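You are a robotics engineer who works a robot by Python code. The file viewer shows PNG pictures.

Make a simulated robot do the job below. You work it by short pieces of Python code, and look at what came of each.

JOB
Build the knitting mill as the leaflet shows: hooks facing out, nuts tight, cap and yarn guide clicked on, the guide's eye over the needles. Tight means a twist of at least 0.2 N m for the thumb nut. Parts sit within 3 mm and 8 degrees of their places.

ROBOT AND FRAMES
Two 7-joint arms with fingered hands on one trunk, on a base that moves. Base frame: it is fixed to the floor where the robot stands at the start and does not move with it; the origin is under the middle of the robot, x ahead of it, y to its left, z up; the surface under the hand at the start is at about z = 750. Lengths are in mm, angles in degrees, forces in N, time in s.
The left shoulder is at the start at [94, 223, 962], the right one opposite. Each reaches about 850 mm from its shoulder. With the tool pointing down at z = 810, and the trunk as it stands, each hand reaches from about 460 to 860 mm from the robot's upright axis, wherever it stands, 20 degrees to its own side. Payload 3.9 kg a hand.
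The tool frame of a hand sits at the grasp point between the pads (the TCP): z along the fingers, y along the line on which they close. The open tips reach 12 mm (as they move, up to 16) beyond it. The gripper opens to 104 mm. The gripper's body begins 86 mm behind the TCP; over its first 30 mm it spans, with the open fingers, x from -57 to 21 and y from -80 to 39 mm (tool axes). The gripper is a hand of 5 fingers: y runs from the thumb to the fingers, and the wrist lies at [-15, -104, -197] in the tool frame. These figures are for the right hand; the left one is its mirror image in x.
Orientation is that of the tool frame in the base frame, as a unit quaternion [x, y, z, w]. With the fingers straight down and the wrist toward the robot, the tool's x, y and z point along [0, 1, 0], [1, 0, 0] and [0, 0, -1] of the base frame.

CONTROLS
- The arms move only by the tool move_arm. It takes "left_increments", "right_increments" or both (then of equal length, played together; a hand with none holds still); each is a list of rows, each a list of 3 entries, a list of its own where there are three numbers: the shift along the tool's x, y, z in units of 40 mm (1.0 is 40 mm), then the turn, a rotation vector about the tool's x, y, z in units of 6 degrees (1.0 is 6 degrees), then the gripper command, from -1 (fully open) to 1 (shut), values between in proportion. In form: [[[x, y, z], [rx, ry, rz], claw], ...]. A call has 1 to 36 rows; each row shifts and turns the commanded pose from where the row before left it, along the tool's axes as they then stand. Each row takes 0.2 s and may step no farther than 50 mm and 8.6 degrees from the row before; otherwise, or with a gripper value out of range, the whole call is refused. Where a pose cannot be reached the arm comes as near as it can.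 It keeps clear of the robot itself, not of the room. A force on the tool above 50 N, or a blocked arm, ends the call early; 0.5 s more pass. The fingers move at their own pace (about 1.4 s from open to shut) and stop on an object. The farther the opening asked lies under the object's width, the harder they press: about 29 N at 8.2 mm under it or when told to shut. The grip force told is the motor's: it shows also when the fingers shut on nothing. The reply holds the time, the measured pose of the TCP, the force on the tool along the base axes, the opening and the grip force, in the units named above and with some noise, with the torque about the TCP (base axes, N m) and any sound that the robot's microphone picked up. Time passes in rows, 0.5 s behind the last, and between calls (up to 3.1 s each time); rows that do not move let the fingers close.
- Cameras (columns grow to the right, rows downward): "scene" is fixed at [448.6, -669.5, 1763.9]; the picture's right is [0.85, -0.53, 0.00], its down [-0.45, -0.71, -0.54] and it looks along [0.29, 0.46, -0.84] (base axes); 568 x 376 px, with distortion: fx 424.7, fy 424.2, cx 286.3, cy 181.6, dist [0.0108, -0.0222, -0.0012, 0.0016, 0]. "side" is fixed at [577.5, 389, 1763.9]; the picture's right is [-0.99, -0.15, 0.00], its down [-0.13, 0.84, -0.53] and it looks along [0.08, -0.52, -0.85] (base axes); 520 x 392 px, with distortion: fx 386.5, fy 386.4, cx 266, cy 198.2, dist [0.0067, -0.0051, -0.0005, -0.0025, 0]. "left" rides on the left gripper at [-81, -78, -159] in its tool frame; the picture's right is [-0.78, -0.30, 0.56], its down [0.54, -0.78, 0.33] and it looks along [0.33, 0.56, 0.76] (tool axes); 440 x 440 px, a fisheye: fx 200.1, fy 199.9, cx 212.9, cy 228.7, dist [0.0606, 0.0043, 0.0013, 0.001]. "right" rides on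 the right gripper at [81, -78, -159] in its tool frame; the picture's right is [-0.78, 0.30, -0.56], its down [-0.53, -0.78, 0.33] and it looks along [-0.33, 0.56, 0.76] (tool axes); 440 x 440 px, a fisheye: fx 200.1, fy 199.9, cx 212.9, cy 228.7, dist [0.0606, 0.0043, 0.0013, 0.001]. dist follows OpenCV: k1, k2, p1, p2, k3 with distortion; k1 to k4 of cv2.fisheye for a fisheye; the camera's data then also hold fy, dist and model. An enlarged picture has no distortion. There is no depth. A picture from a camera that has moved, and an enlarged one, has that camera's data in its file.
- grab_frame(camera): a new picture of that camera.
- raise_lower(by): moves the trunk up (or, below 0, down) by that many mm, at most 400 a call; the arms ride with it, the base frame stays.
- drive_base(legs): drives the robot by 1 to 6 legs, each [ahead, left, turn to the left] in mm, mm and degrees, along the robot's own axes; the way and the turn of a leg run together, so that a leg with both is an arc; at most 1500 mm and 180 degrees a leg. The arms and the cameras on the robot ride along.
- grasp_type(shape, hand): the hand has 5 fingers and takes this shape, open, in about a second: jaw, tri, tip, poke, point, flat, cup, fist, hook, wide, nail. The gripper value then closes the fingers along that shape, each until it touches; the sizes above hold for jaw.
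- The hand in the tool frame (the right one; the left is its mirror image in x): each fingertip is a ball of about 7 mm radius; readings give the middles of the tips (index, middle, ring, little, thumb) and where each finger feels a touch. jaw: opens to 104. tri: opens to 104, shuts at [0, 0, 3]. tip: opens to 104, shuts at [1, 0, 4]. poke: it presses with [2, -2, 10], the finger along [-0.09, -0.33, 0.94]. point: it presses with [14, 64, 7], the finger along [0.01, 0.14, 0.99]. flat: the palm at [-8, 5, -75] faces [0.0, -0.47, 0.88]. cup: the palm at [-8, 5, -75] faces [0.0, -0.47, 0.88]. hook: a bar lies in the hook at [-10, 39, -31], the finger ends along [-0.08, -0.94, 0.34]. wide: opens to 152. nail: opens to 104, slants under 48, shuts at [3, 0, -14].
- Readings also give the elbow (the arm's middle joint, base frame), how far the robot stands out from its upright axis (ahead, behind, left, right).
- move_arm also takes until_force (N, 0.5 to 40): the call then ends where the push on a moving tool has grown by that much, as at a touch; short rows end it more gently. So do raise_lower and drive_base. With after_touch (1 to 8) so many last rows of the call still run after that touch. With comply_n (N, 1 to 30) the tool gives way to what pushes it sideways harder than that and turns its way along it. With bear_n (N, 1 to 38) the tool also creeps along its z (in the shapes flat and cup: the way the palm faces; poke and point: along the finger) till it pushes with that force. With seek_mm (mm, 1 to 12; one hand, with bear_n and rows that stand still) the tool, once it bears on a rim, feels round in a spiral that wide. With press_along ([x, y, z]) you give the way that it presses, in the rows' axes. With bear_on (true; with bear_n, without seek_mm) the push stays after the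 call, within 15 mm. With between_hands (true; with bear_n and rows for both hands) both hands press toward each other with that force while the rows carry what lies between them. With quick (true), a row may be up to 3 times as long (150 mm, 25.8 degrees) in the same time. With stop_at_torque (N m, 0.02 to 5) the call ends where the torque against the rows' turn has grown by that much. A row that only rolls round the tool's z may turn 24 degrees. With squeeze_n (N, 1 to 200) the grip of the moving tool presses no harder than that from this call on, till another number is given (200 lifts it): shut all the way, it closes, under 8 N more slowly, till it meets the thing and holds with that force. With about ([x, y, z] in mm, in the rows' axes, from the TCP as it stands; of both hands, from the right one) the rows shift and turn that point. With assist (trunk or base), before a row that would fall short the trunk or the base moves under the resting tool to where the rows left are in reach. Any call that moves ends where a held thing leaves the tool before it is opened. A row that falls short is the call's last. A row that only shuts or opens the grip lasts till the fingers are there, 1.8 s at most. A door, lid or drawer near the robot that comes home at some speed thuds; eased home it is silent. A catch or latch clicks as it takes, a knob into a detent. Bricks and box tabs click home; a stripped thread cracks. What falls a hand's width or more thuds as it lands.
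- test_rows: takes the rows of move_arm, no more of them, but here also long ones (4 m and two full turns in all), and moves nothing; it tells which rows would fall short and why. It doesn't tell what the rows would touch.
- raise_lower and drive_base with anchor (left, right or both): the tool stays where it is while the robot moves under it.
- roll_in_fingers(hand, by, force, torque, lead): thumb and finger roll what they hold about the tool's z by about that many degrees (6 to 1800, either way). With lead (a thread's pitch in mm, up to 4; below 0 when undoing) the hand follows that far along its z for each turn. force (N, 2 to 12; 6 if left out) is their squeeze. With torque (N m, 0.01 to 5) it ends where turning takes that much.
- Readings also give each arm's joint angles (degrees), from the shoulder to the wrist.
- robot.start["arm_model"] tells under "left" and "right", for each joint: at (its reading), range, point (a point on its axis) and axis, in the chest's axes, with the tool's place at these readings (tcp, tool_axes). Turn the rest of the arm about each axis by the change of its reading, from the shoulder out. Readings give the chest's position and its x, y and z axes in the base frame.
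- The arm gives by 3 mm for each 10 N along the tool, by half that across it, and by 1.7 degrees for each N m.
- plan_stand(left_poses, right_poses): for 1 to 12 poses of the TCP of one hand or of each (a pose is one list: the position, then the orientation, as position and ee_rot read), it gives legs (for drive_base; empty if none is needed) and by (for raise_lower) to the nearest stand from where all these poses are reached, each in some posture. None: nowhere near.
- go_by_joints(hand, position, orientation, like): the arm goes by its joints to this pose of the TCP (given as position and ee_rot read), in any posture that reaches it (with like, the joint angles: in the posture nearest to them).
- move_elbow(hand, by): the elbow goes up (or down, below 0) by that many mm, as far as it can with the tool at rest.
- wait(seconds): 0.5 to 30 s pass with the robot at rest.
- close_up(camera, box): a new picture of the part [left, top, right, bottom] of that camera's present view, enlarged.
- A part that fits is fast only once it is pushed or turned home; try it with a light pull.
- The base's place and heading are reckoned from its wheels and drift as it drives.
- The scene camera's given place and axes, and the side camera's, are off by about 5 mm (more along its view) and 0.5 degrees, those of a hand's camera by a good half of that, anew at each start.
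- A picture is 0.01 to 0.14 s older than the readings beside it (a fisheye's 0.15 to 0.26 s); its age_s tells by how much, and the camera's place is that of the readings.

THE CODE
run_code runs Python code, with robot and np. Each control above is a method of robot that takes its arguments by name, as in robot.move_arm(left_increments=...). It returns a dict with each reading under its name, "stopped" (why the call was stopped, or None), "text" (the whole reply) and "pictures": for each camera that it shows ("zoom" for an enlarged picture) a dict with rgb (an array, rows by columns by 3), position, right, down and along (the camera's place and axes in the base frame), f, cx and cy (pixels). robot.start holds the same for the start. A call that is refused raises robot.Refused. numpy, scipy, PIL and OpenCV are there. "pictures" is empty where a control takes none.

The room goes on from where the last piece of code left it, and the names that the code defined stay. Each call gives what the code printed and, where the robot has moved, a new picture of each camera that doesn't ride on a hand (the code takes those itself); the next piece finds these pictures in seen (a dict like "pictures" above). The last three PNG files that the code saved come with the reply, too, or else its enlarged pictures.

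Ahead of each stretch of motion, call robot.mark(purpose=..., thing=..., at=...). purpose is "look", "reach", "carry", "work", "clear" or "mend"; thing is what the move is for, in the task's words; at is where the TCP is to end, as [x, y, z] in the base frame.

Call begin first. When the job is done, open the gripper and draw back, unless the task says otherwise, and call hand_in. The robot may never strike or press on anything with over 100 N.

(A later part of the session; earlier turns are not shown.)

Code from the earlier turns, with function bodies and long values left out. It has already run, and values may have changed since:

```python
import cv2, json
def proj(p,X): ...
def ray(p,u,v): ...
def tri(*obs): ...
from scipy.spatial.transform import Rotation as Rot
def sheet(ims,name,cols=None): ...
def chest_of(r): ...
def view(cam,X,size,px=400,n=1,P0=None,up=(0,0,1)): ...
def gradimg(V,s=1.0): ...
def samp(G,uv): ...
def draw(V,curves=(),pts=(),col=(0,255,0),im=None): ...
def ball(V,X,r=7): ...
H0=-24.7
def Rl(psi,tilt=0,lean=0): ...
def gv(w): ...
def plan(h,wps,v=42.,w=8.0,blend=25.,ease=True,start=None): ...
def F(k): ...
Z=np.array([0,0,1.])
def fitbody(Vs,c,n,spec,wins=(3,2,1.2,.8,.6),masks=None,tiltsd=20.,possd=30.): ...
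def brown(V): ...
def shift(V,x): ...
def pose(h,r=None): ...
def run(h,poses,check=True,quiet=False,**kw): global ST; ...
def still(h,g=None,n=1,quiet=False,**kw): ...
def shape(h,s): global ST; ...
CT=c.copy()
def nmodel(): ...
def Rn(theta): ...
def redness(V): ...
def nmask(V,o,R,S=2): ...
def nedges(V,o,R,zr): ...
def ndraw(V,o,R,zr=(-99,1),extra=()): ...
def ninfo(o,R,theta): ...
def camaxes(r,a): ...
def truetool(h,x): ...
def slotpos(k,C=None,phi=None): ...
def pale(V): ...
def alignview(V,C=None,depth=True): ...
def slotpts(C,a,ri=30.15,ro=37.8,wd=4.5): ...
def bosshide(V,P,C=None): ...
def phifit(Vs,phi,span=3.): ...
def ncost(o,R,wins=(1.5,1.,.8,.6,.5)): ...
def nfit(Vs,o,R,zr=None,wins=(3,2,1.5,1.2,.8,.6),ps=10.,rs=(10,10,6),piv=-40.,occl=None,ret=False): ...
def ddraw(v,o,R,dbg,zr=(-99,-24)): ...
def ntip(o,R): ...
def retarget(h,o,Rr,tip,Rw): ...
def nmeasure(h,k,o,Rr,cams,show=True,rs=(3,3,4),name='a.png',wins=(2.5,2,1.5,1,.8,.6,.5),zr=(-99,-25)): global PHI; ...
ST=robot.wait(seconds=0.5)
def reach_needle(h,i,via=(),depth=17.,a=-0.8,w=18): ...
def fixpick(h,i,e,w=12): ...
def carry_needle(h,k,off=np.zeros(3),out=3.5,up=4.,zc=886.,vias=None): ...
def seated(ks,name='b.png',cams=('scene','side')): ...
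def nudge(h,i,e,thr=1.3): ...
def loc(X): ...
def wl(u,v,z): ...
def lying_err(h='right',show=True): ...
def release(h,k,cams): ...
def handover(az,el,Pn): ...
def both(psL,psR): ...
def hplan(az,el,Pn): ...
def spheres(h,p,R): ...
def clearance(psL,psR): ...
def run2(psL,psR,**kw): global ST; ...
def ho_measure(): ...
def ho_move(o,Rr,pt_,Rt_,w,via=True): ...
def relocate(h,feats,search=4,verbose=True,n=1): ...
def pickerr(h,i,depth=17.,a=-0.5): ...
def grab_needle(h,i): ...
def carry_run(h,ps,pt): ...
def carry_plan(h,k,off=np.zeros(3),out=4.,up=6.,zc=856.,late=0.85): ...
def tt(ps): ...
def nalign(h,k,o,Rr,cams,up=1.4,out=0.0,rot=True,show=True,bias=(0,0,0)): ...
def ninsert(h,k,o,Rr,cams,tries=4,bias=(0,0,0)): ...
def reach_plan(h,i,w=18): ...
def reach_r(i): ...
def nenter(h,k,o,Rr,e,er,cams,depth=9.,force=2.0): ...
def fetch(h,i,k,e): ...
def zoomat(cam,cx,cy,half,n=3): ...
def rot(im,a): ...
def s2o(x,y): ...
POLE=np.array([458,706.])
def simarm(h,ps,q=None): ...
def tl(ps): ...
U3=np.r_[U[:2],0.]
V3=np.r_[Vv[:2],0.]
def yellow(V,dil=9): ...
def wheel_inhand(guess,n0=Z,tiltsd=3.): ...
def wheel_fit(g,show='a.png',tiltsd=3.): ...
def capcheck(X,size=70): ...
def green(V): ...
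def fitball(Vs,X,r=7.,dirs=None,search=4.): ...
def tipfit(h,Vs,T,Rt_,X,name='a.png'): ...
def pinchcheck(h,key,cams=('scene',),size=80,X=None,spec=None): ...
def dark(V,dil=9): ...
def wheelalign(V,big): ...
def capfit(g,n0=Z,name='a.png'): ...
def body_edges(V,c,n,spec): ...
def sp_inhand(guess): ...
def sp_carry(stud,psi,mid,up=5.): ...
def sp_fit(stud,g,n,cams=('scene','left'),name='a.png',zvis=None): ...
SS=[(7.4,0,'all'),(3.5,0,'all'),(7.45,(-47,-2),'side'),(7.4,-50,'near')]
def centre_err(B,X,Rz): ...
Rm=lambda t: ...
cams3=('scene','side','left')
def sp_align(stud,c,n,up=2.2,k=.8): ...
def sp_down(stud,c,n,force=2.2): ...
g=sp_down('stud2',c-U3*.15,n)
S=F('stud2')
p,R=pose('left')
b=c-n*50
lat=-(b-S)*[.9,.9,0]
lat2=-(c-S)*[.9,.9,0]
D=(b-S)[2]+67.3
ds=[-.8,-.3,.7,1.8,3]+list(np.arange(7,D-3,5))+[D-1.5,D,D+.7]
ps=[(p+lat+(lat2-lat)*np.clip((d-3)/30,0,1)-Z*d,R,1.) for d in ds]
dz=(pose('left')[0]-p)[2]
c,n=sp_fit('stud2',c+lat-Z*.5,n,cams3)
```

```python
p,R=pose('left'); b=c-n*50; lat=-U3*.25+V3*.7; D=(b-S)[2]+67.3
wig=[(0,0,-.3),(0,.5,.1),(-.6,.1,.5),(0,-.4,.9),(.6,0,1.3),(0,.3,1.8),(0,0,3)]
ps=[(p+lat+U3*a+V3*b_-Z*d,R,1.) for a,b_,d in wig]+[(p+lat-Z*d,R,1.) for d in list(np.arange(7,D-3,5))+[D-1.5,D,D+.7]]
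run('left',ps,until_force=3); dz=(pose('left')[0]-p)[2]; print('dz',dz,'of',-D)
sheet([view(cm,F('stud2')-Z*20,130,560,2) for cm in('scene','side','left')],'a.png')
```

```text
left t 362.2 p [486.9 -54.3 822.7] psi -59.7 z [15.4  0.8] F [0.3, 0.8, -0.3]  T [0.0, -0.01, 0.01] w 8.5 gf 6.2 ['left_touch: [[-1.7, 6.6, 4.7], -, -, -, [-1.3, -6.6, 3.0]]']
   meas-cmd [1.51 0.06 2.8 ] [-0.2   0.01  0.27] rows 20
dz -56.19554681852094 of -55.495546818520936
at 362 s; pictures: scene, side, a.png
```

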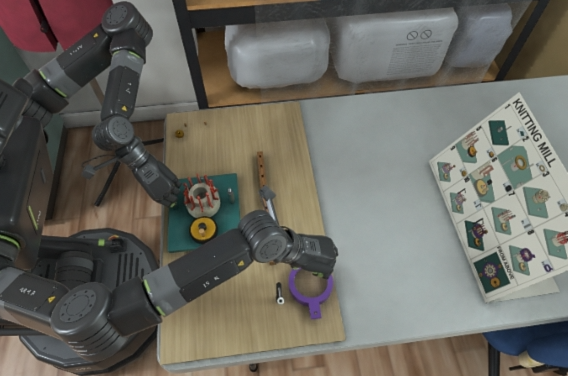

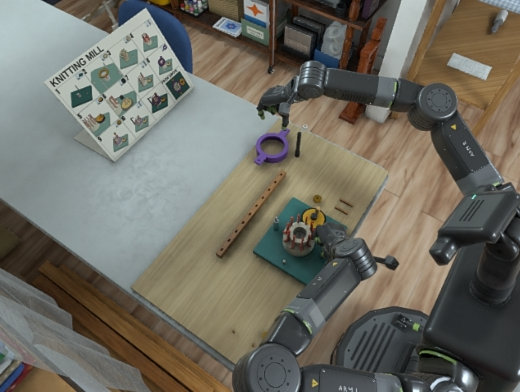

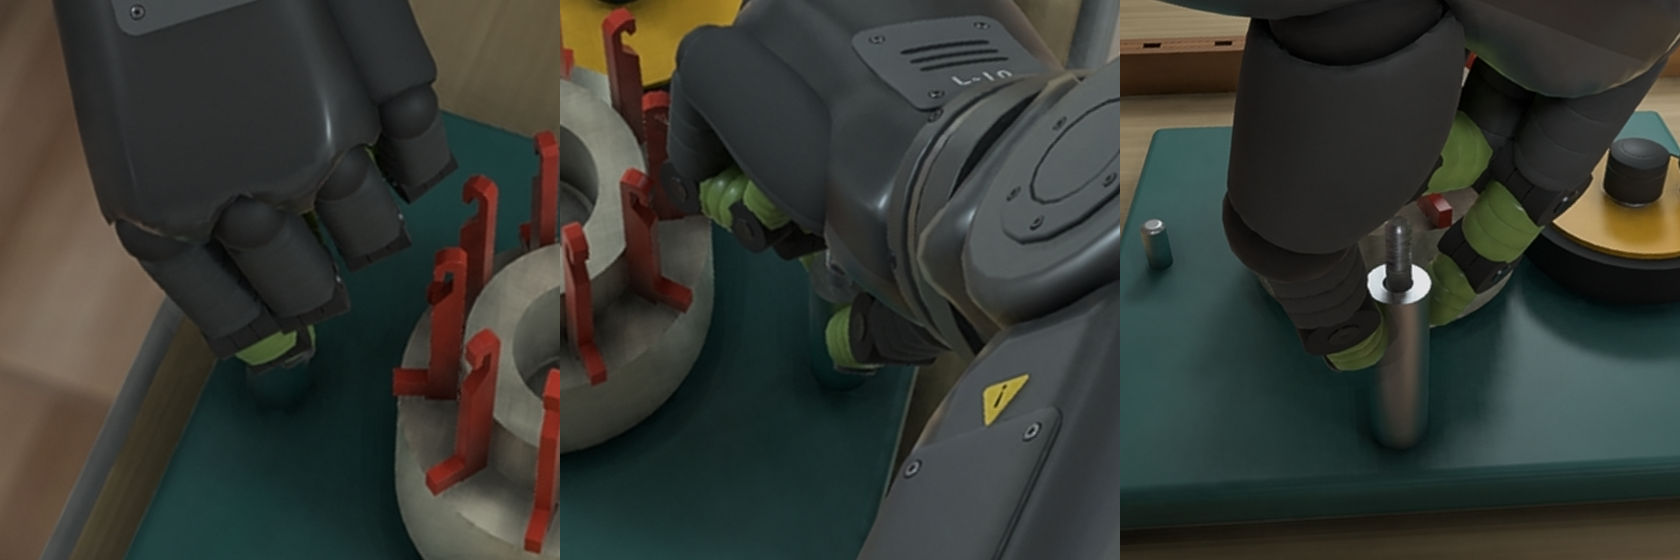

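```python
ch=chest_of(ST); p,R=pose('left'); X=F('nutL')
for psi in (35,50,65,80):
    Rg=Rl(psi)
    ps=plan('left',[(p+Z*70,None,None),(wl(450,140,895),Rl(psi*.6,0,5),None),(X+Z*50,Rg,None),(X-Z*2,Rg,None)],v=45,w=8.4)
    s=simarm('left',ps); q,e,el=s[-1]
    print(psi,q.round(),round(e,1),loc(el).round(),min(round(np.linalg.norm(el[:2]-POLE)) for q,e,el in s),tl(ps)[:160])
Rg_=F('ring')
Vs=[view(cm,Rg_-Z*12,190,760,3) for cm in('scene','side','right')]
sheet(Vs,'a.png')
```

```text
35 [ 134.   59. -119.  140.   61.  -92.  117.] 0.0 [ 269.  495. 1040.] 250 every row is in reach
50 [ 135.   52. -120.  137.   69.  -98.  133.] 0.0 [ 296.  470. 1058.] 285 every row is in reach
65 [ 136.   46. -121.  132.   78. -101.  146.] 0.0 [ 315.  448. 1070.] 314 every row is in reach
80 [ 136.   42. -122.  126.   87. -103.  158.] 0.0 [ 328.  430. 1078.] 336 every row is in reach
at 362 s; pictures: scene, side
```

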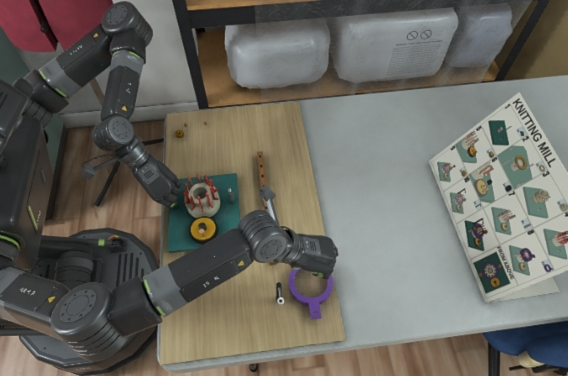

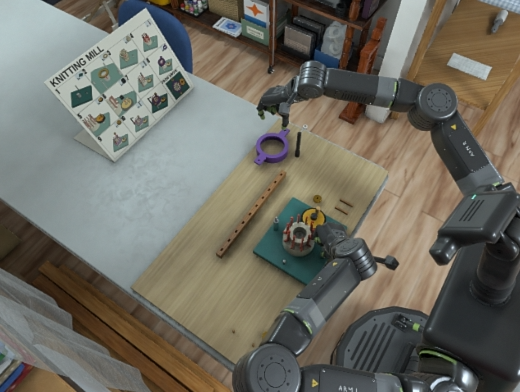

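View /tmp/a.png

```text
The path /tmp/a.png does not exist. Please provide a valid path.
```

```python
Vs=[view(cm,Rg_-Z*12,190,760,3) for cm in('scene','side','right')]
sheet(Vs,'b.png',2)
```

```text
at 362 s; pictures: b.png
```

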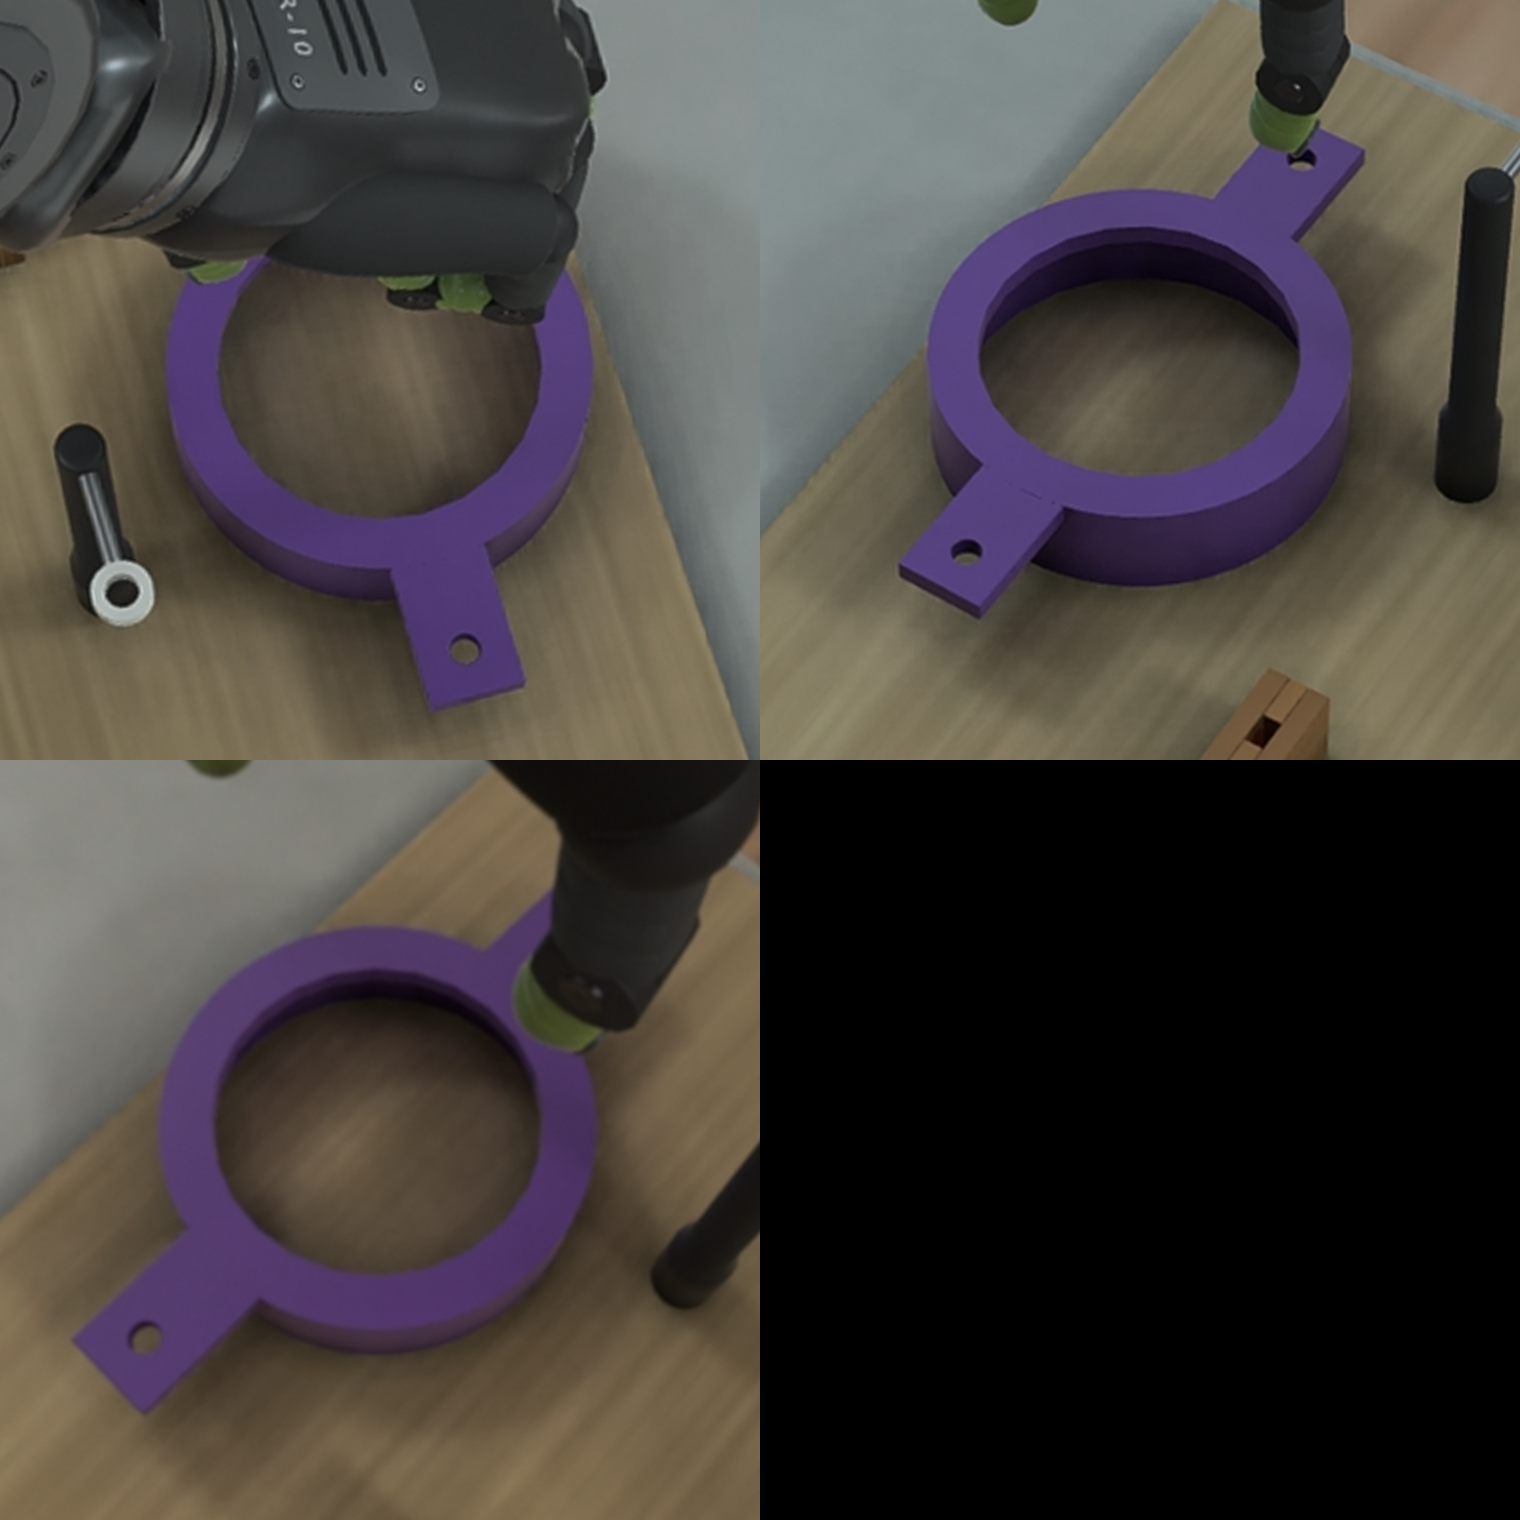

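```python
p,R=pose('left'); lp=loc(p); robot.mark(purpose='clear',thing='spacer',at=(p+Z*65).tolist())
still('left',gv(23),1); assert ST['left_gripper_width']>18 and ST['left_finger_force']<1.5
Rg_=F('ring'); ea=loc(F('rh1'))-loc(F('rh2')); EA=np.degrees(np.arctan2(ea[1],ea[0])); sa=loc(F('stud1'))-loc(F('stud2')); SA=np.degrees(np.arctan2(sa[1],sa[0])); print('ears',EA,np.linalg.norm(ea),'studs',SA,np.linalg.norm(sa),loc((F('rh1')+F('rh2'))/2),loc(Rg_),loc((F('stud1')+F('stud2'))/2),loc(CT))
Rr0=Rl(-18); gR=Rg_-Z*8-Rr0@np.array([-3,0,3.5])
robot.mark(purpose='reach',thing='cam ring',at=gR.tolist())
shape('right','wide'); print(ST['right_fingertips'],ST['right_gripper_width'])
gw=lambda w:1-2*w/152.
X=F('nutL'); RnL=Rl(55); hovL=X+Z*22
psL=[(p+Z*12,R,gv(23))]
psL+=plan('left',[(wl(lp[0]-2,lp[1]+1,878),None,None),(wl(lp[0],40,892),Rl(-40,0,13),gv(30)),(wl(445,140,885),Rl(15,0,6),gv(38)),(wl(444,230,845),Rl(48,0,1),gv(40)),(hovL+Z*14,RnL,None),(hovL,RnL,None)],v=42,w=8.2,blend=20,start=psL[0][:2]); psL+=psL[-1:]*2
d=[round(np.linalg.norm(el[:2]-POLE)) for q,e,el in simarm('left',psL)]; print(d); assert min(d)>255
pr,Rr_=pose('right')
psR=plan('right',[(np.r_[gR[:2],880],Rr0,gw(135)),(gR+Z*24,Rr0,gw(128))],v=12,w=4,blend=10)
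a,b=both(psL,psR); print(len(psL),len(psR),clearance(a,b).min())
run2(psL,psR); print(ST['left_elbow'],np.linalg.norm(np.array(ST['left_elbow'][:2])-POLE),ST['right_fingertips'])
xr,_=relocate('right',['ring','rh1','nutR','gtop'],search=4)
pt_,Rt_=truetool('right',xr); T=pt_+np.array(ST['right_fingertips'])@Rt_.T; print('true-cmd',pt_-pose('right')[0]); print([(Rr0.T@(t-Rg_)).round(1) for t in T])
Vs=[view('scene',Rg_+Z*30,230,700,2),view('side',Rg_+Z*30,230,700,2),shift(view('right',Rg_+Z*10,170,700,2),xr)]
sheet([draw(v,[ball(v,t) for t in T]) for v in Vs],'a.png')
Vs=[view(cm,F('stud2')-Z*35,90,500,3) for cm in('scene','side')]; c,n,q=fitbody(Vs,F('stud2')-Z*17,Z,[SS[0]]+SS[2:],wins=(1.5,1,.6,.5)); print('spacer',loc(c)-loc(F('stud2')),c[2],np.degrees(n[:2]),q)
```

```text
left t 363.7 p [486.7 -54.6 822.6] psi -59.7 z [15.4  0.8] F [-0.2, -0.4, -0.4] [0.22, 0.05, -0.11] T [-0.01, -0.02, -0.02] w 20.6 gf 0.1 []
   meas-cmd [ 1.31 -0.24  2.7 ] [-0.2   0.01  0.27] rows 1
ears 88.74741021790024 151.30911462603294 studs -0.09352593019395772 151.31643584071085 [ 757.65 -246.51  787.62] [ 757.64 -246.41  787.77] [509.69   0.23 845.32] [510.13   0.7  838.19]
[[6.2, 81.7, -14.1], [-11.0, 81.5, -12.1], [-28.1, 78.4, -14.1], [-46.9, 69.3, -29.1], [-0.9, -81.8, -12.7]] 148.3
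[417, 409, 400, 392, 385, 380, 375, 371, 368, 364, 360, 356, 345, 335, 324, 312, 298, 296, 296, 296]
20 12 248.0
left t 369.5 p [602.5 176.  797.3] psi 55.1 z [-0.   0.2] F [-0.7, 0.5, -0.1] [0.24, -0.16, -0.14] T [-0.04, 0.01, -0.03] w 37.2 gf 0.1 []
right t 369.5 p [ 679.2 -412.   806.9] psi -17.9 z [-0.1 -0.2] F [0.0, -0.1, -0.2] [0.18, -0.24, -0.18] T [0.0, -0.01, 0.01] w 128.1 gf 0.1 []
[553.3, 427.4, 1074.3] 294.44872219114825 [[6.3, 70.8, -5.0], [-11.2, 71.9, -3.4], [-26.9, 71.9, -6.7], [-43.3, 65.7, -24.6], [-0.2, -71.7, -5.1]]
reloc ['ring', 'rh1', 'gtop'] [-0.54  0.14  0.7  -0.06  0.12  0.09] at TCP [-0.7  -0.02  0.81] res 0.6 cam in tool [  81.12  -78.16 -157.43] [-0.33  0.55  0.76]
true-cmd [-1.41  0.4  -1.69]
[array([  8.7,  69.5, -22.6]), array([ -8.8,  70.6, -21. ]), array([-24.5,  70.6, -24.4]), array([-40.8,  64.5, -42.3]), array([  2.1, -73. , -23.1])]
spacer [ -0.44  -0.27 -16.98] 828.347989029626 [ 0.16 -0.01] 0.4915907098803566
at 370 s; pictures: scene, side
```

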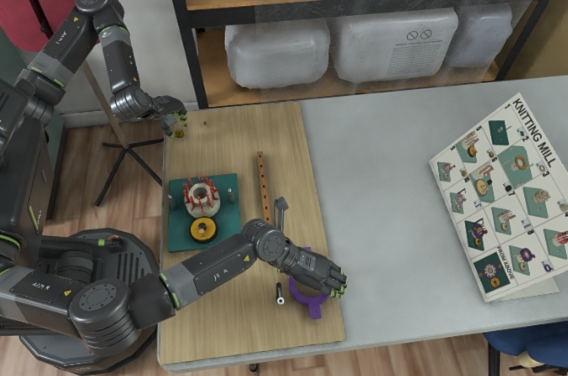

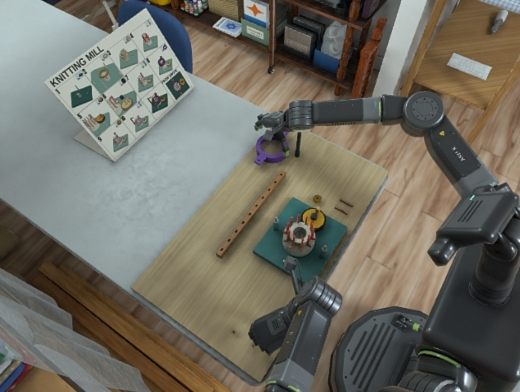

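```python
xr,_=relocate('right',['ring','rh1','nutR','gtop'],search=4)
Vs=[view('scene',Rg_+Z*40-U3*25,260,640,2),view('side',Rg_+Z*40-U3*25,260,640,2),shift(view('right',Rg_+Z*10,190,640,2),xr)]
sheet([draw(v,[ball(v,t) for t in T]) for v in Vs],'a.png')
```

```text
reloc ['rh1', 'gtop'] [-0.49  0.03  0.76  0.01  0.13  0.09] at TCP [-0.68  0.06  0.74] res 0.1 cam in tool [  81.12  -78.16 -157.43] [-0.33  0.55  0.76]
at 370 s; pictures: a.png
```

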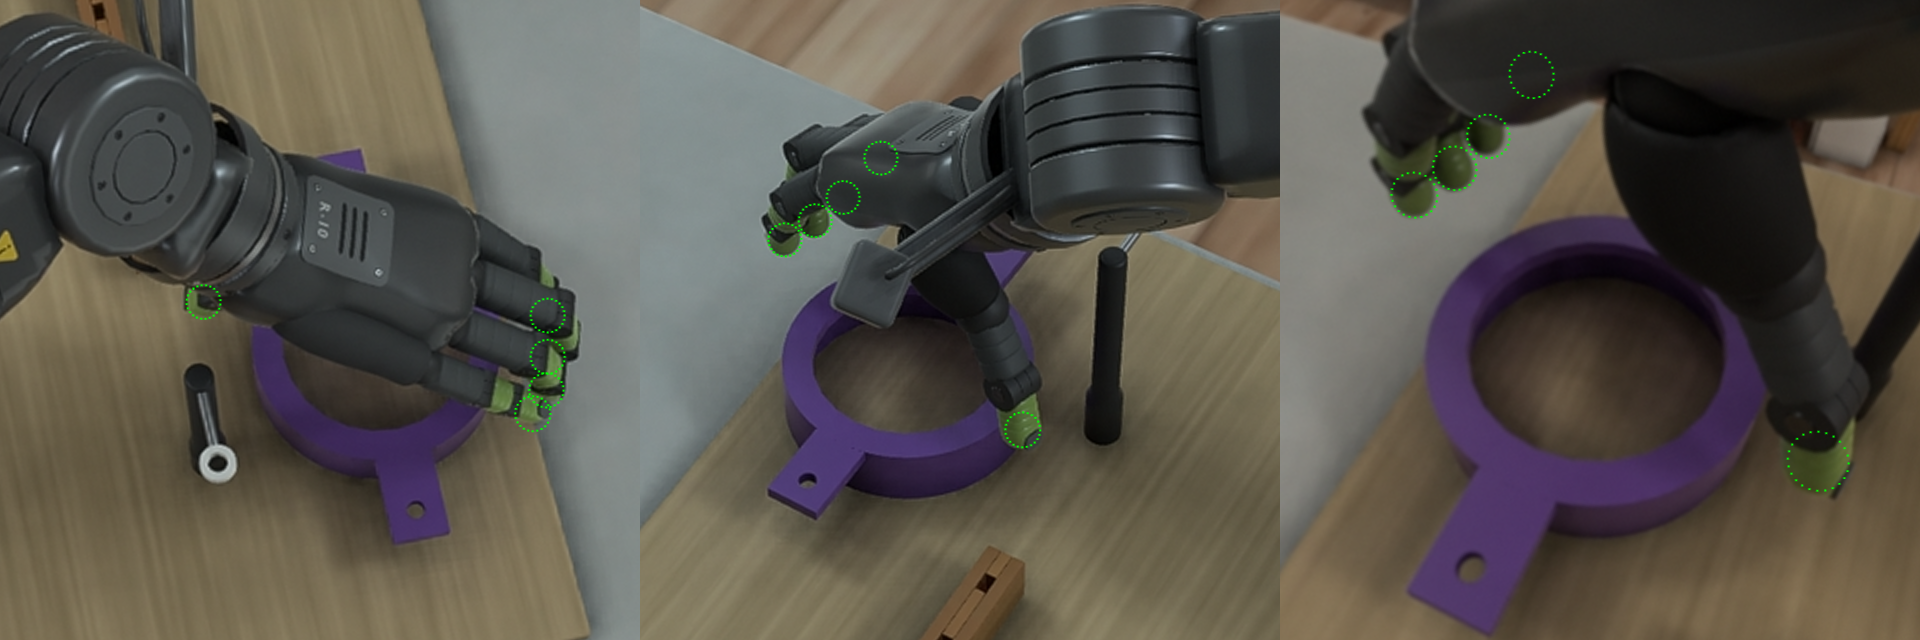

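```python
def onplane(V,u,v,P0,N):
    o,d=ray(V,u,v); return o+d*((P0-o)@N)/(d@N)
def toolc(X): return (Rt_.T@(X-pt_)).round(1)
for nm,a,b in [('IP',(1017,385),(1808,410)),('MCP',(975,318),(1778,312))]:
    X,res=tri((Vs[1],a[0]-640,a[1]),(Vs[2],b[0]-1280,b[1])); print(nm,toolc(X),res)
V=shift(view('right',pt_+Rt_@np.array([0,-10,-45]),210,900,2),xr); V2=view('side',pt_+Rt_@np.array([0,-10,-45]),210,900,2)
grid=[pt_+np.array([[3,y,z] for y in np.arange(-90,91,2)])@Rt_.T for z in(0,-20,-40,-60,-80)]+[pt_+np.array([[3,y,z] for z in np.arange(-90,11,2)])@Rt_.T for y in(-60,-40,-20,0,20,40,60)]
sheet([draw(V,grid),draw(V2,grid)],'a.png')
```

```text
IP [ -2.5 -64.  -21.9] [1.93, 1.93]
MCP [  9.7 -53.2 -63. ] [1.7, 1.7]
at 370 s; pictures: a.png
```

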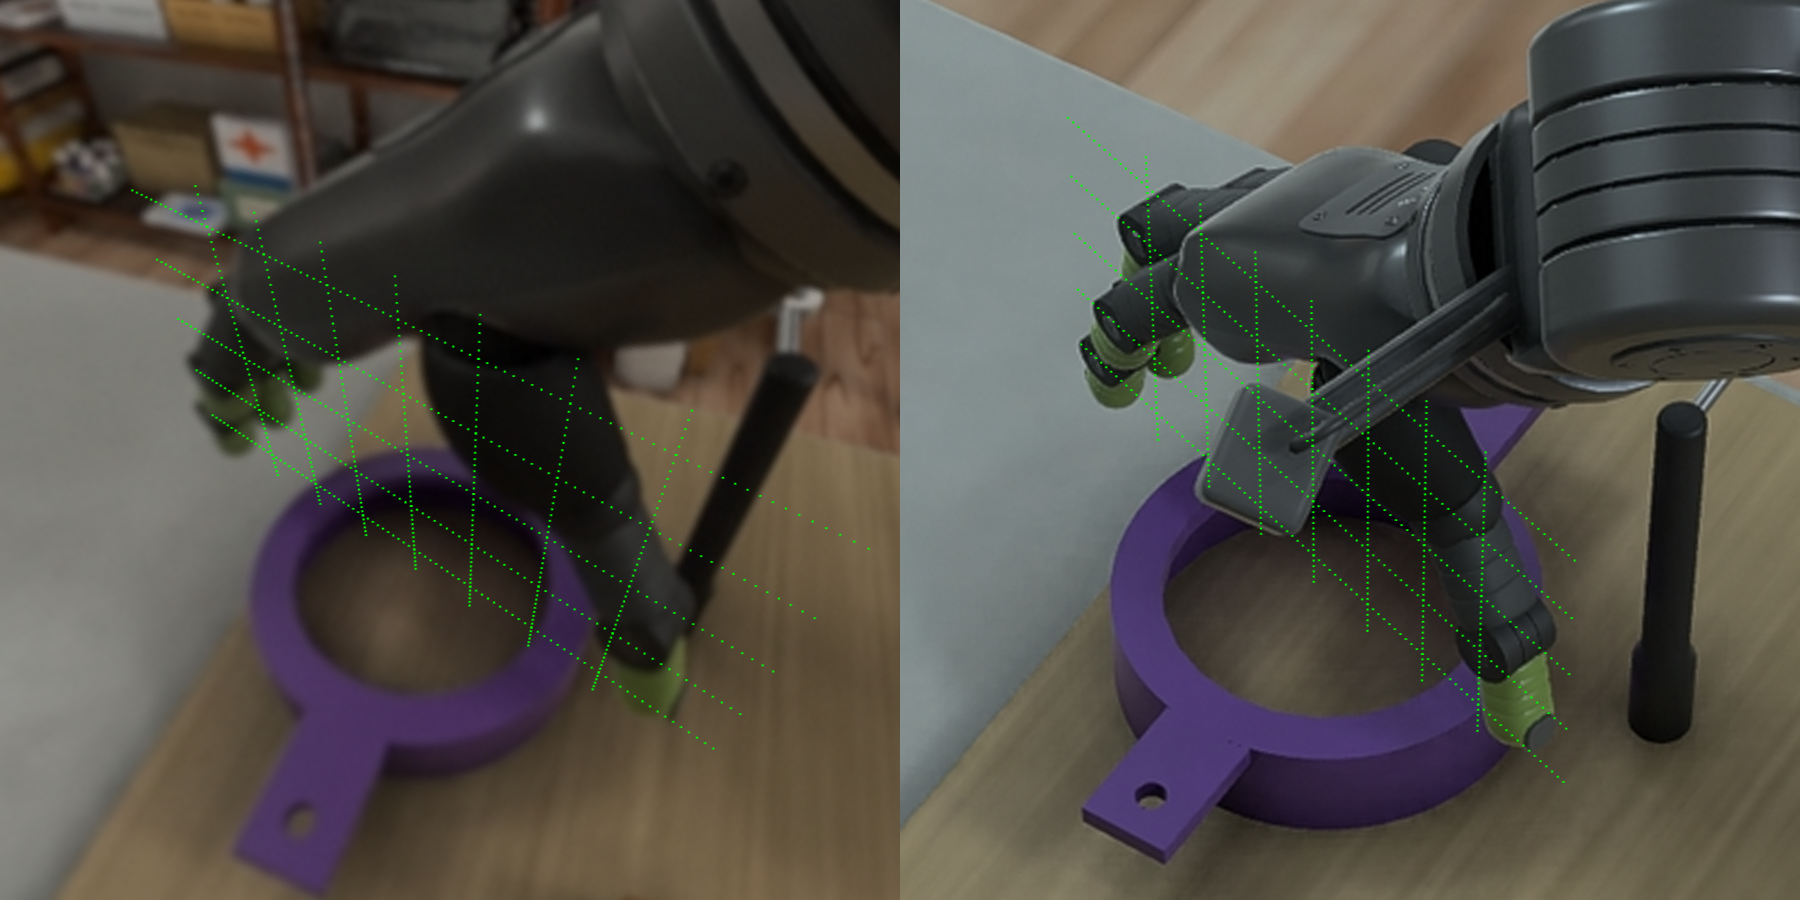

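```python
p,R=pose('right'); d=Rr0@np.array([.6,1.2,21.6])
run('right',[(p+d*.45,R,gw(126)),(p+d*.85,R,gw(121))]+[(p+d,R,gw(117))]*3)
xr,_=relocate('right',['ring','rh1','nutR','gtop'],search=4)
pt_,Rt_=truetool('right',xr); T=pt_+np.array(ST['right_fingertips'])@Rt_.T; print('true-cmd',pt_-pose('right')[0],ST['right_fingertips']); print([(Rr0.T@(t-Rg_)).round(1) for t in T])
Vs=[view('scene',Rg_,190,640,2),view('side',Rg_,190,640,2),shift(view('right',Rg_,190,640,2),xr)]
sheet([draw(v,[ball(v,t) for t in T]) for v in Vs],'a.png')
```

```text
right t 371.0 p [ 682.  -412.6  785.2] psi -17.9 z [-0.1 -0.2] F [-0.7, 0.6, 1.2] [0.08, 0.11, 0.13] T [-0.01, 0.01, 0.01] w 117.5 gf 0.2 []
   meas-cmd [ 0.58 -0.81 -0.47] [-0.15  0.06  0.09] rows 5
reloc ['rh1'] [-0.84  1.35 -0.47  0.09  0.06 -0.  ] at TCP [-1.02  1.61 -0.66] res 0.1 cam in tool [  81.19  -76.85 -158.83] [-0.34  0.56  0.76]
true-cmd [-0.42  0.62 -1.35] [[6.1, 64.7, -1.2], [-11.8, 65.9, -0.6], [-28.2, 66.2, -3.5], [-43.2, 63.3, -24.5], [-0.2, -65.3, -2.1]]
[array([ 9.9, 65.2,  2.3]), array([-8. , 66.4,  2.9]), array([-24.4,  66.7,  -0.1]), array([-39.3,  63.8, -21.1]), array([  3.5, -64.8,   1.3])]
at 371 s; pictures: scene, side, a.png
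```

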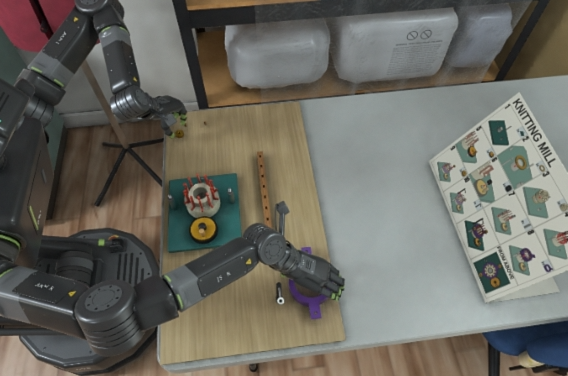

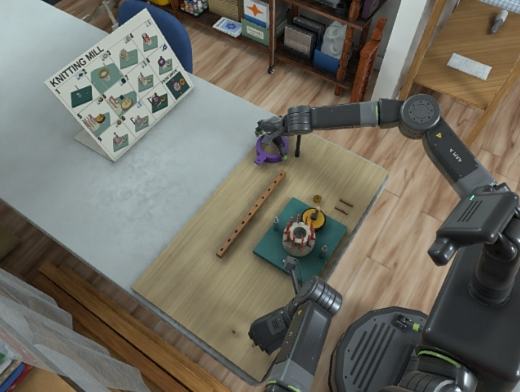

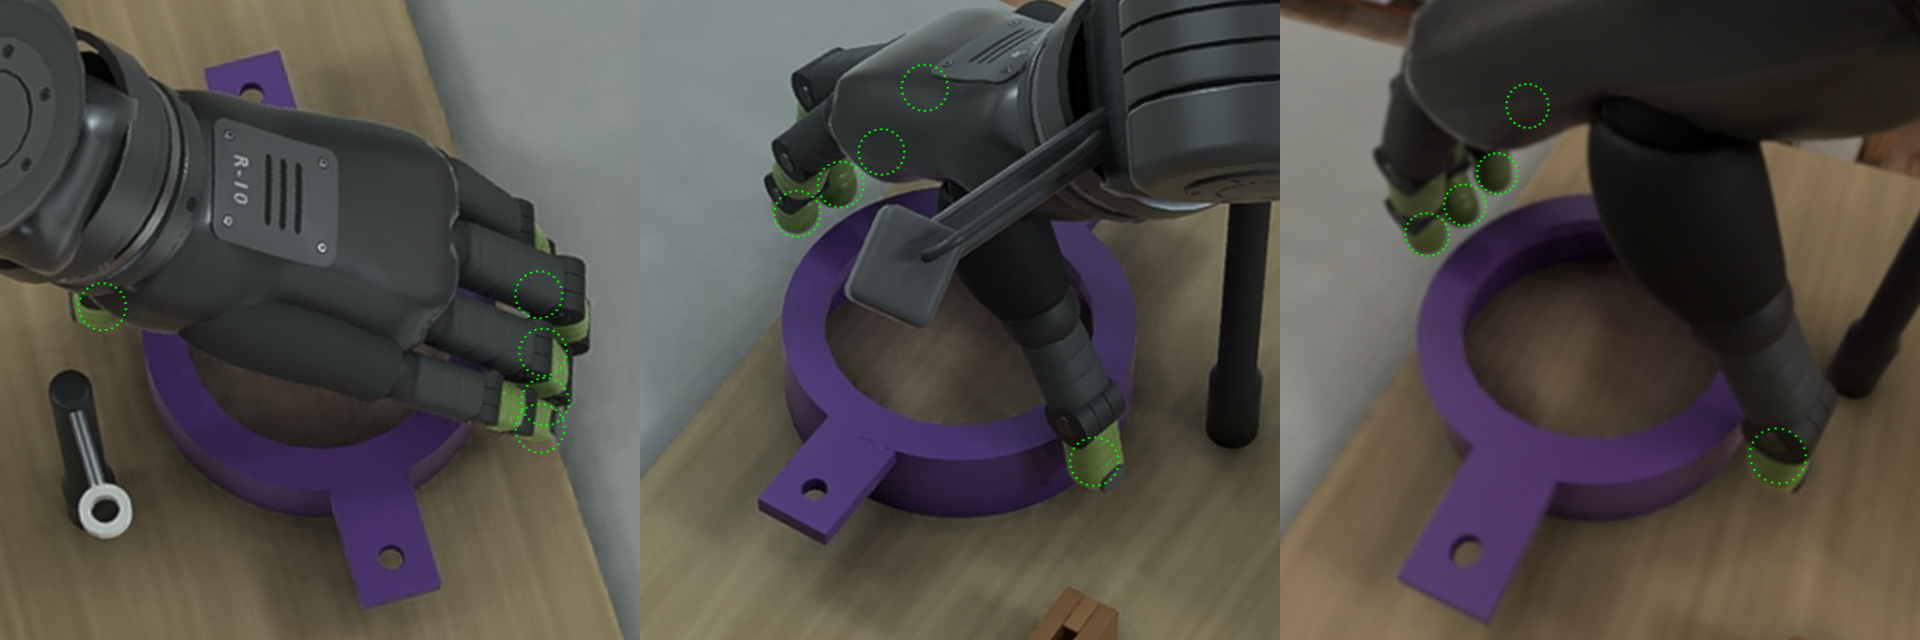

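```python
still('right',gw(97),1,squeeze_n=16); still('right',gw(97),1)
print(ST['right_fingertips'])
RS=[(53,0,'all'),(40,0,'all')]
def purple(V,dil=9):
    a=V['rgb'].astype(int); m=((a[...,2]-a[...,1])>18)&((a[...,0]-a[...,1])>4)
    return cv2.dilate(m.astype(np.uint8),np.ones((dil,dil),np.uint8))>0
def ring_edges(V,c,Rg):
    """top face outline of the ring: Rg columns = ear direction, across, normal"""
    P=[];T=[]
    t=np.radians(np.arange(0,360,2.)); e=np.stack([np.cos(t),np.sin(t),0*t],1); tg=np.stack([-np.sin(t),np.cos(t),0*t],1); m=np.abs(np.sin(t))>0.27
    P+=[53*e[m],40*e]; T+=[tg[m],tg]
    for s in(1,-1):
        P.append(3.7*e[::6]+[s*75.65,0,0]); T.append(tg[::6])
        for w in(1,-1): x=np.arange(54,EL-1,1.2); P.append(np.stack([s*x,w*EW+0*x,0*x],1)); T.append(np.tile([1.,0,0],(len(x),1)))
        y=np.arange(-EW+1,EW-.9,1.2); P.append(np.stack([s*EL+0*y,y,0*y],1)); T.append(np.tile([0,1.,0],(len(y),1)))
    return c+np.vstack(P)@Rg.T,np.vstack(T)@Rg.T
EL,EW=88.,12.
def ringfit(Vs,c,Rg,wins=(3,2,1.2,.8,.6,.5),tiltsd=3.,possd=10):
    Gs=[gradimg(V,max(1,0.25*V['f']/np.linalg.norm(c-V['position']))) for V in Vs]; Ms=[purple(v,7).astype(np.float32) for v in Vs]; Gm=[(cv2.dilate((green(v)>.09).astype(np.uint8),np.ones((7,7),np.uint8))).astype(np.float32) for v in Vs]
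    c0,R0=c.copy(),Rg.copy()
    for win in wins:
        JJ=[];DD=[];ns=[]
        for V,(gx,gy),M,G_ in zip(Vs,Gs,Ms,Gm):
            ppm=V['f']/np.linalg.norm(c-V['position']); P,T=ring_edges(V,c,Rg); uv=proj(V,P); t=proj(V,P+.05*T)-uv; t/=np.linalg.norm(t,axis=1,keepdims=True); nn=np.stack([-t[:,1],t[:,0]],1)
            ts=np.linspace(-win*ppm,win*ppm,41); q=uv[:,None]+ts[None,:,None]*nn[:,None]
            g=np.linalg.norm(samp(gx,q)*nn[:,None,0,None]+samp(gy,q)*nn[:,None,1,None],axis=-1); kk=g.argmax(1); ok=(kk>0)&(kk<40)&(samp(M,uv[None])[0]>.5)&(samp(G_,uv[None])[0]<.5)
            ok&=(uv>2).all(1)&(uv<V['rgb'].shape[0]-3).all(1)
            if ok.sum()>5: ok&=g.max(1)>0.25*np.median(g.max(1)[ok])
            mv=[np.tile(e,(len(P),1)) for e in np.eye(3)]+[np.cross(np.radians(e),P-c) for e in np.eye(3)]
            J=np.array([((proj(V,P+.1*m)-uv)*nn).sum(1)*10/ppm for m in mv]).T; JJ.append(J[ok]);DD.append(ts[kk][ok]/ppm); ns.append(int(ok.sum()))
        J=np.vstack(JJ);d=np.concatenate(DD);w=np.ones(len(d)); Lm=np.diag([1/possd**2]*3+[1/tiltsd**2]*2+[1/25])*.9
        off=np.r_[c0-c,np.degrees(Rot.from_matrix(R0@Rg.T).as_rotvec())]
        for _ in range(10):
            x=np.linalg.solve(J.T@(J*w[:,None])+Lm,J.T@(w*d)+Lm@off); rs=d-J@x; w=1/(1+(rs/(0.25*win))**2)
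        c=c+x[:3]; Rg=Rot.from_rotvec(np.radians(x[3:])).as_matrix()@Rg
    return c,Rg,w.sum(),ns
Rg0=Rot.from_rotvec(Z*np.radians(EA+H0)).as_matrix()
xr,_=relocate('right',['rh1','nutR','gtop'],search=4)
Vs=[view('scene',Rg_,200,900,2),view('side',Rg_,200,900,2),view('right',Rg_,200,900,2)]
c,Rg,q,ns=ringfit(Vs[:2],Rg_,Rg0); print(c-Rg_,np.degrees(Rot.from_matrix(Rg@Rg0.T).as_rotvec()),q,ns)
c2,Rg2,q,ns=ringfit(Vs[2:],c,Rg); print(c2-Rg_,np.degrees(Rot.from_matrix(Rg2@Rg0.T).as_rotvec()),q,ns)
sheet([draw(Vs[1],[ring_edges(Vs[1],c,Rg)[0]]),draw(Vs[2],[ring_edges(Vs[2],c2,Rg2)[0]])],'a.png')
```

```text
right t 372.4 p [ 682.  -412.8  786.8] psi -17.9 z [ 0.  -0.1] F [0.7, -1.3, 2.8] [0.07, -0.29, 1.2] T [-0.03, -0.03, 0.07] w 96.9 gf 3.6 ['right_touch: [[6.2, 51.1, -0.9], [-9.2, 51.6, 3.7], -, -, [0.9, -52.9, -1.1]]']
   meas-cmd [ 0.58 -1.01  1.13] [-0.1  -0.05  0.09] rows 1
right t 373.1 p [ 681.6 -412.5  786.5] psi -17.8 z [-0.1 -0. ] F [0.4, -0.7, 2.4] [0.36, -0.74, 1.99] T [-0.01, 0.02, 0.05] w 97.7 gf 5.1 ['right_touch: [[6.5, 51.3, -1.1], [-9.9, 53.2, 4.3], [-25.7, 48.1, 0.7], -, [0.8, -53.1, -1.2]]']
   meas-cmd [ 0.18 -0.71  0.83] [-0.05  0.1   0.24] rows 1
[[6.1, 57.9, 2.7], [-11.5, 57.8, 3.7], [-28.0, 52.9, 0.4], [-42.9, 52.1, -17.7], [-0.3, -59.4, 0.5]]
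reloc ['rh1'] [-0.62  1.21 -0.41  0.09  0.05 -0.  ] at TCP [-0.77  1.46 -0.59] res 0.1 cam in tool [  81.07  -77.28 -160.63] [-0.34  0.56  0.76]
[-0.06  0.18 -0.04] [0.65 0.37 0.  ] 260.5630375251253 [230, 285]
[ 0.53 -0.89  1.56] [ 0.6   0.75 -0.09] 125.3729735115898 [220]
at 373 s; pictures: scene, side, a.png
```

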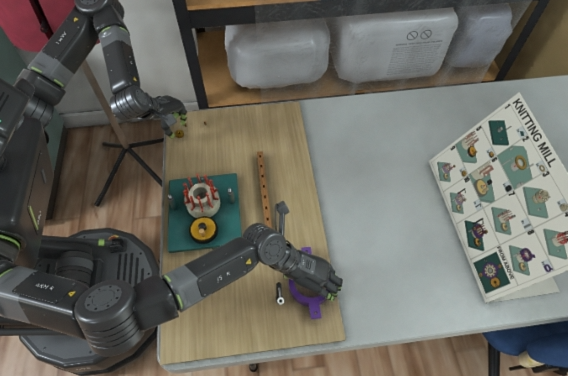

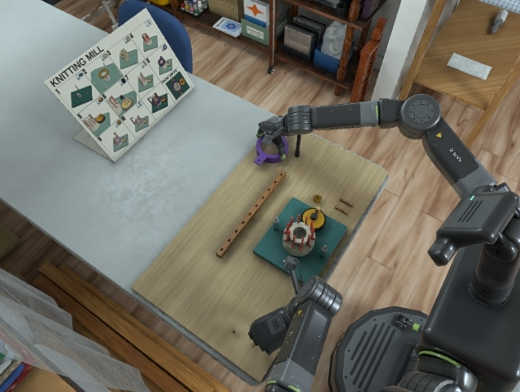

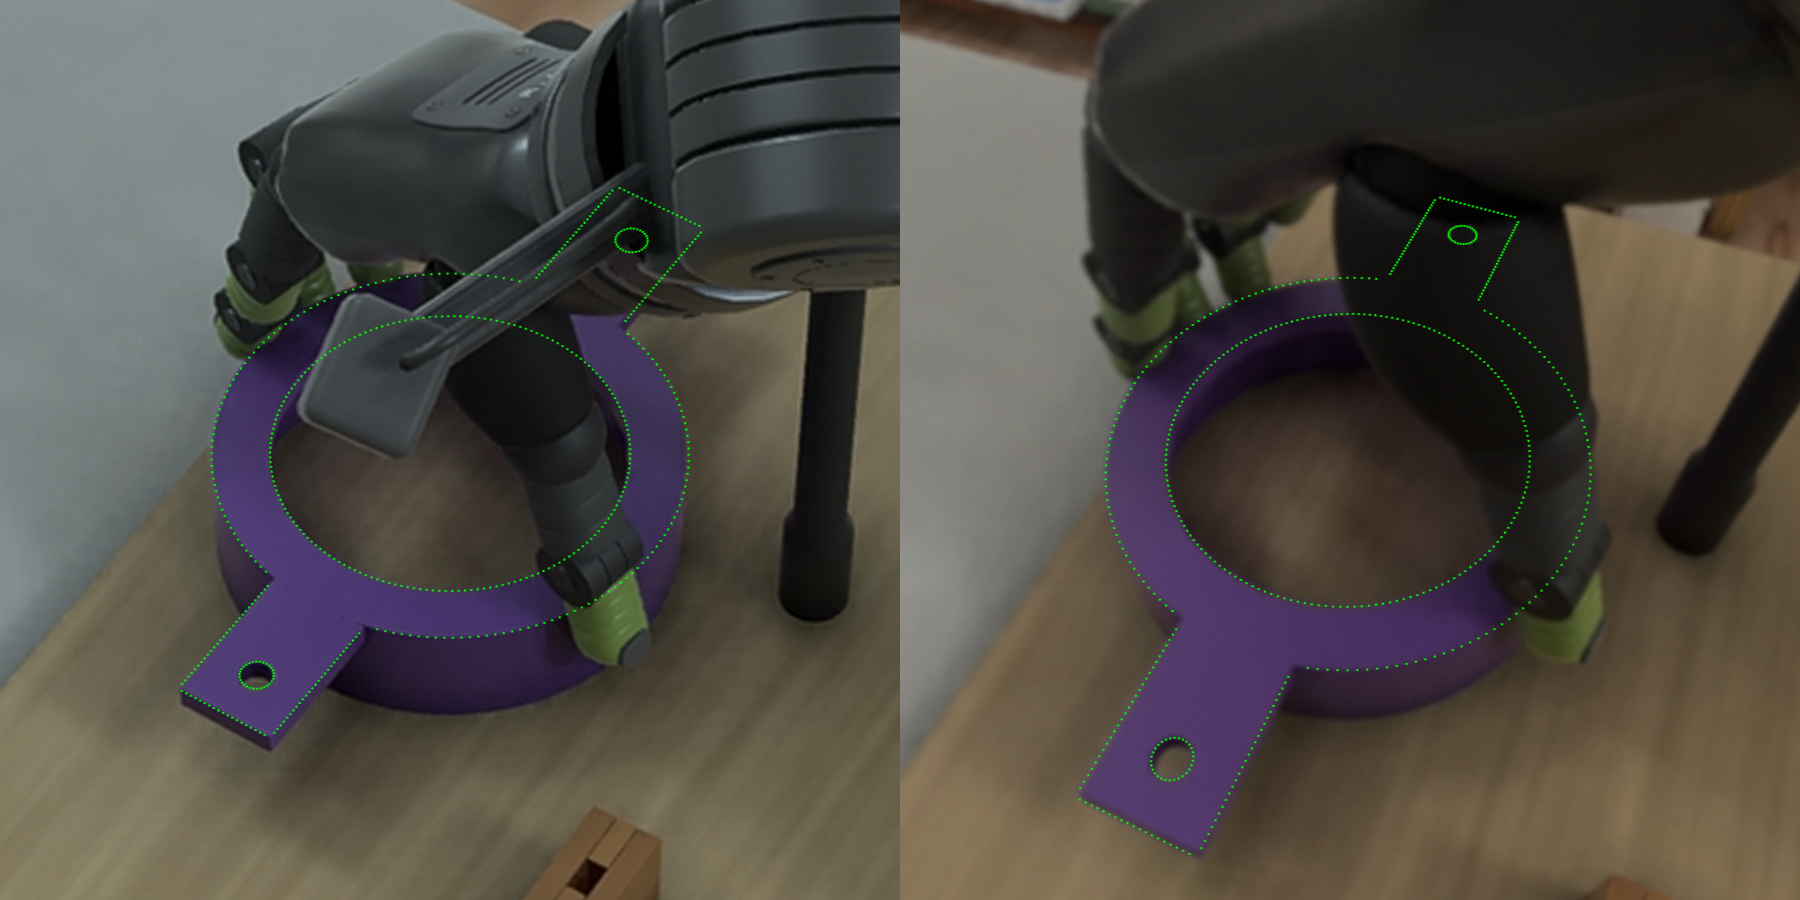

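```python
V1=Vs[1]; V2=dict(Vs[2]); V2['position']=V2['position']-(c2-c)
def rc(X): return (Rr0.T@(X-c)).round(1)
for nm,a,b,rp in [('IP',(590,560),(1552,570),45),('MCP',(550,452),(1522,455),50),('meta',(508,365),(1468,300),72)]:
    X,res=tri((V1,*a),(V2,b[0]-900,b[1])); print(nm,rc(X),res,'r',rp/4.5)
# needle tops as they would stand in the ring, drawn into the pictures
Rend=Rot.from_rotvec(Z*np.radians(EA-SA-180)).as_matrix()
N=[]
for k in range(-4,6):
    S_,th=slotpos(k); er_=Rn(th)[:,0]; 
    for rr in (31,34,37): N.append(c+Rend@((er_*rr))+Z*(875.7-833.2))
N=np.array(N); print([ (rc(x)).tolist() for x in N[1::3]])
sheet([draw(V1,[],pts=N),draw(V2,[],pts=N)],'a.png')
```

```text
IP [  7.2 -54.8 -18.6] [0.78, 0.78] r 10.0
MCP [ 10.3 -44.7 -47.9] [0.74, 0.74] r 11.11111111111111
meta [ 13.8 -34.4 -73.4] [1.89, 1.89] r 16.0
[[27.4, 20.1, -42.5], [34.0, 0.1, -42.5], [27.6, -19.9, -42.5], [10.6, -32.3, -42.5], [-10.4, -32.4, -42.5], [-27.4, -20.1, -42.5], [-34.0, -0.1, -42.5], [-27.6, 19.9, -42.5], [-10.6, 32.3, -42.5], [10.4, 32.4, -42.5]]
at 373 s; pictures: a.png
```

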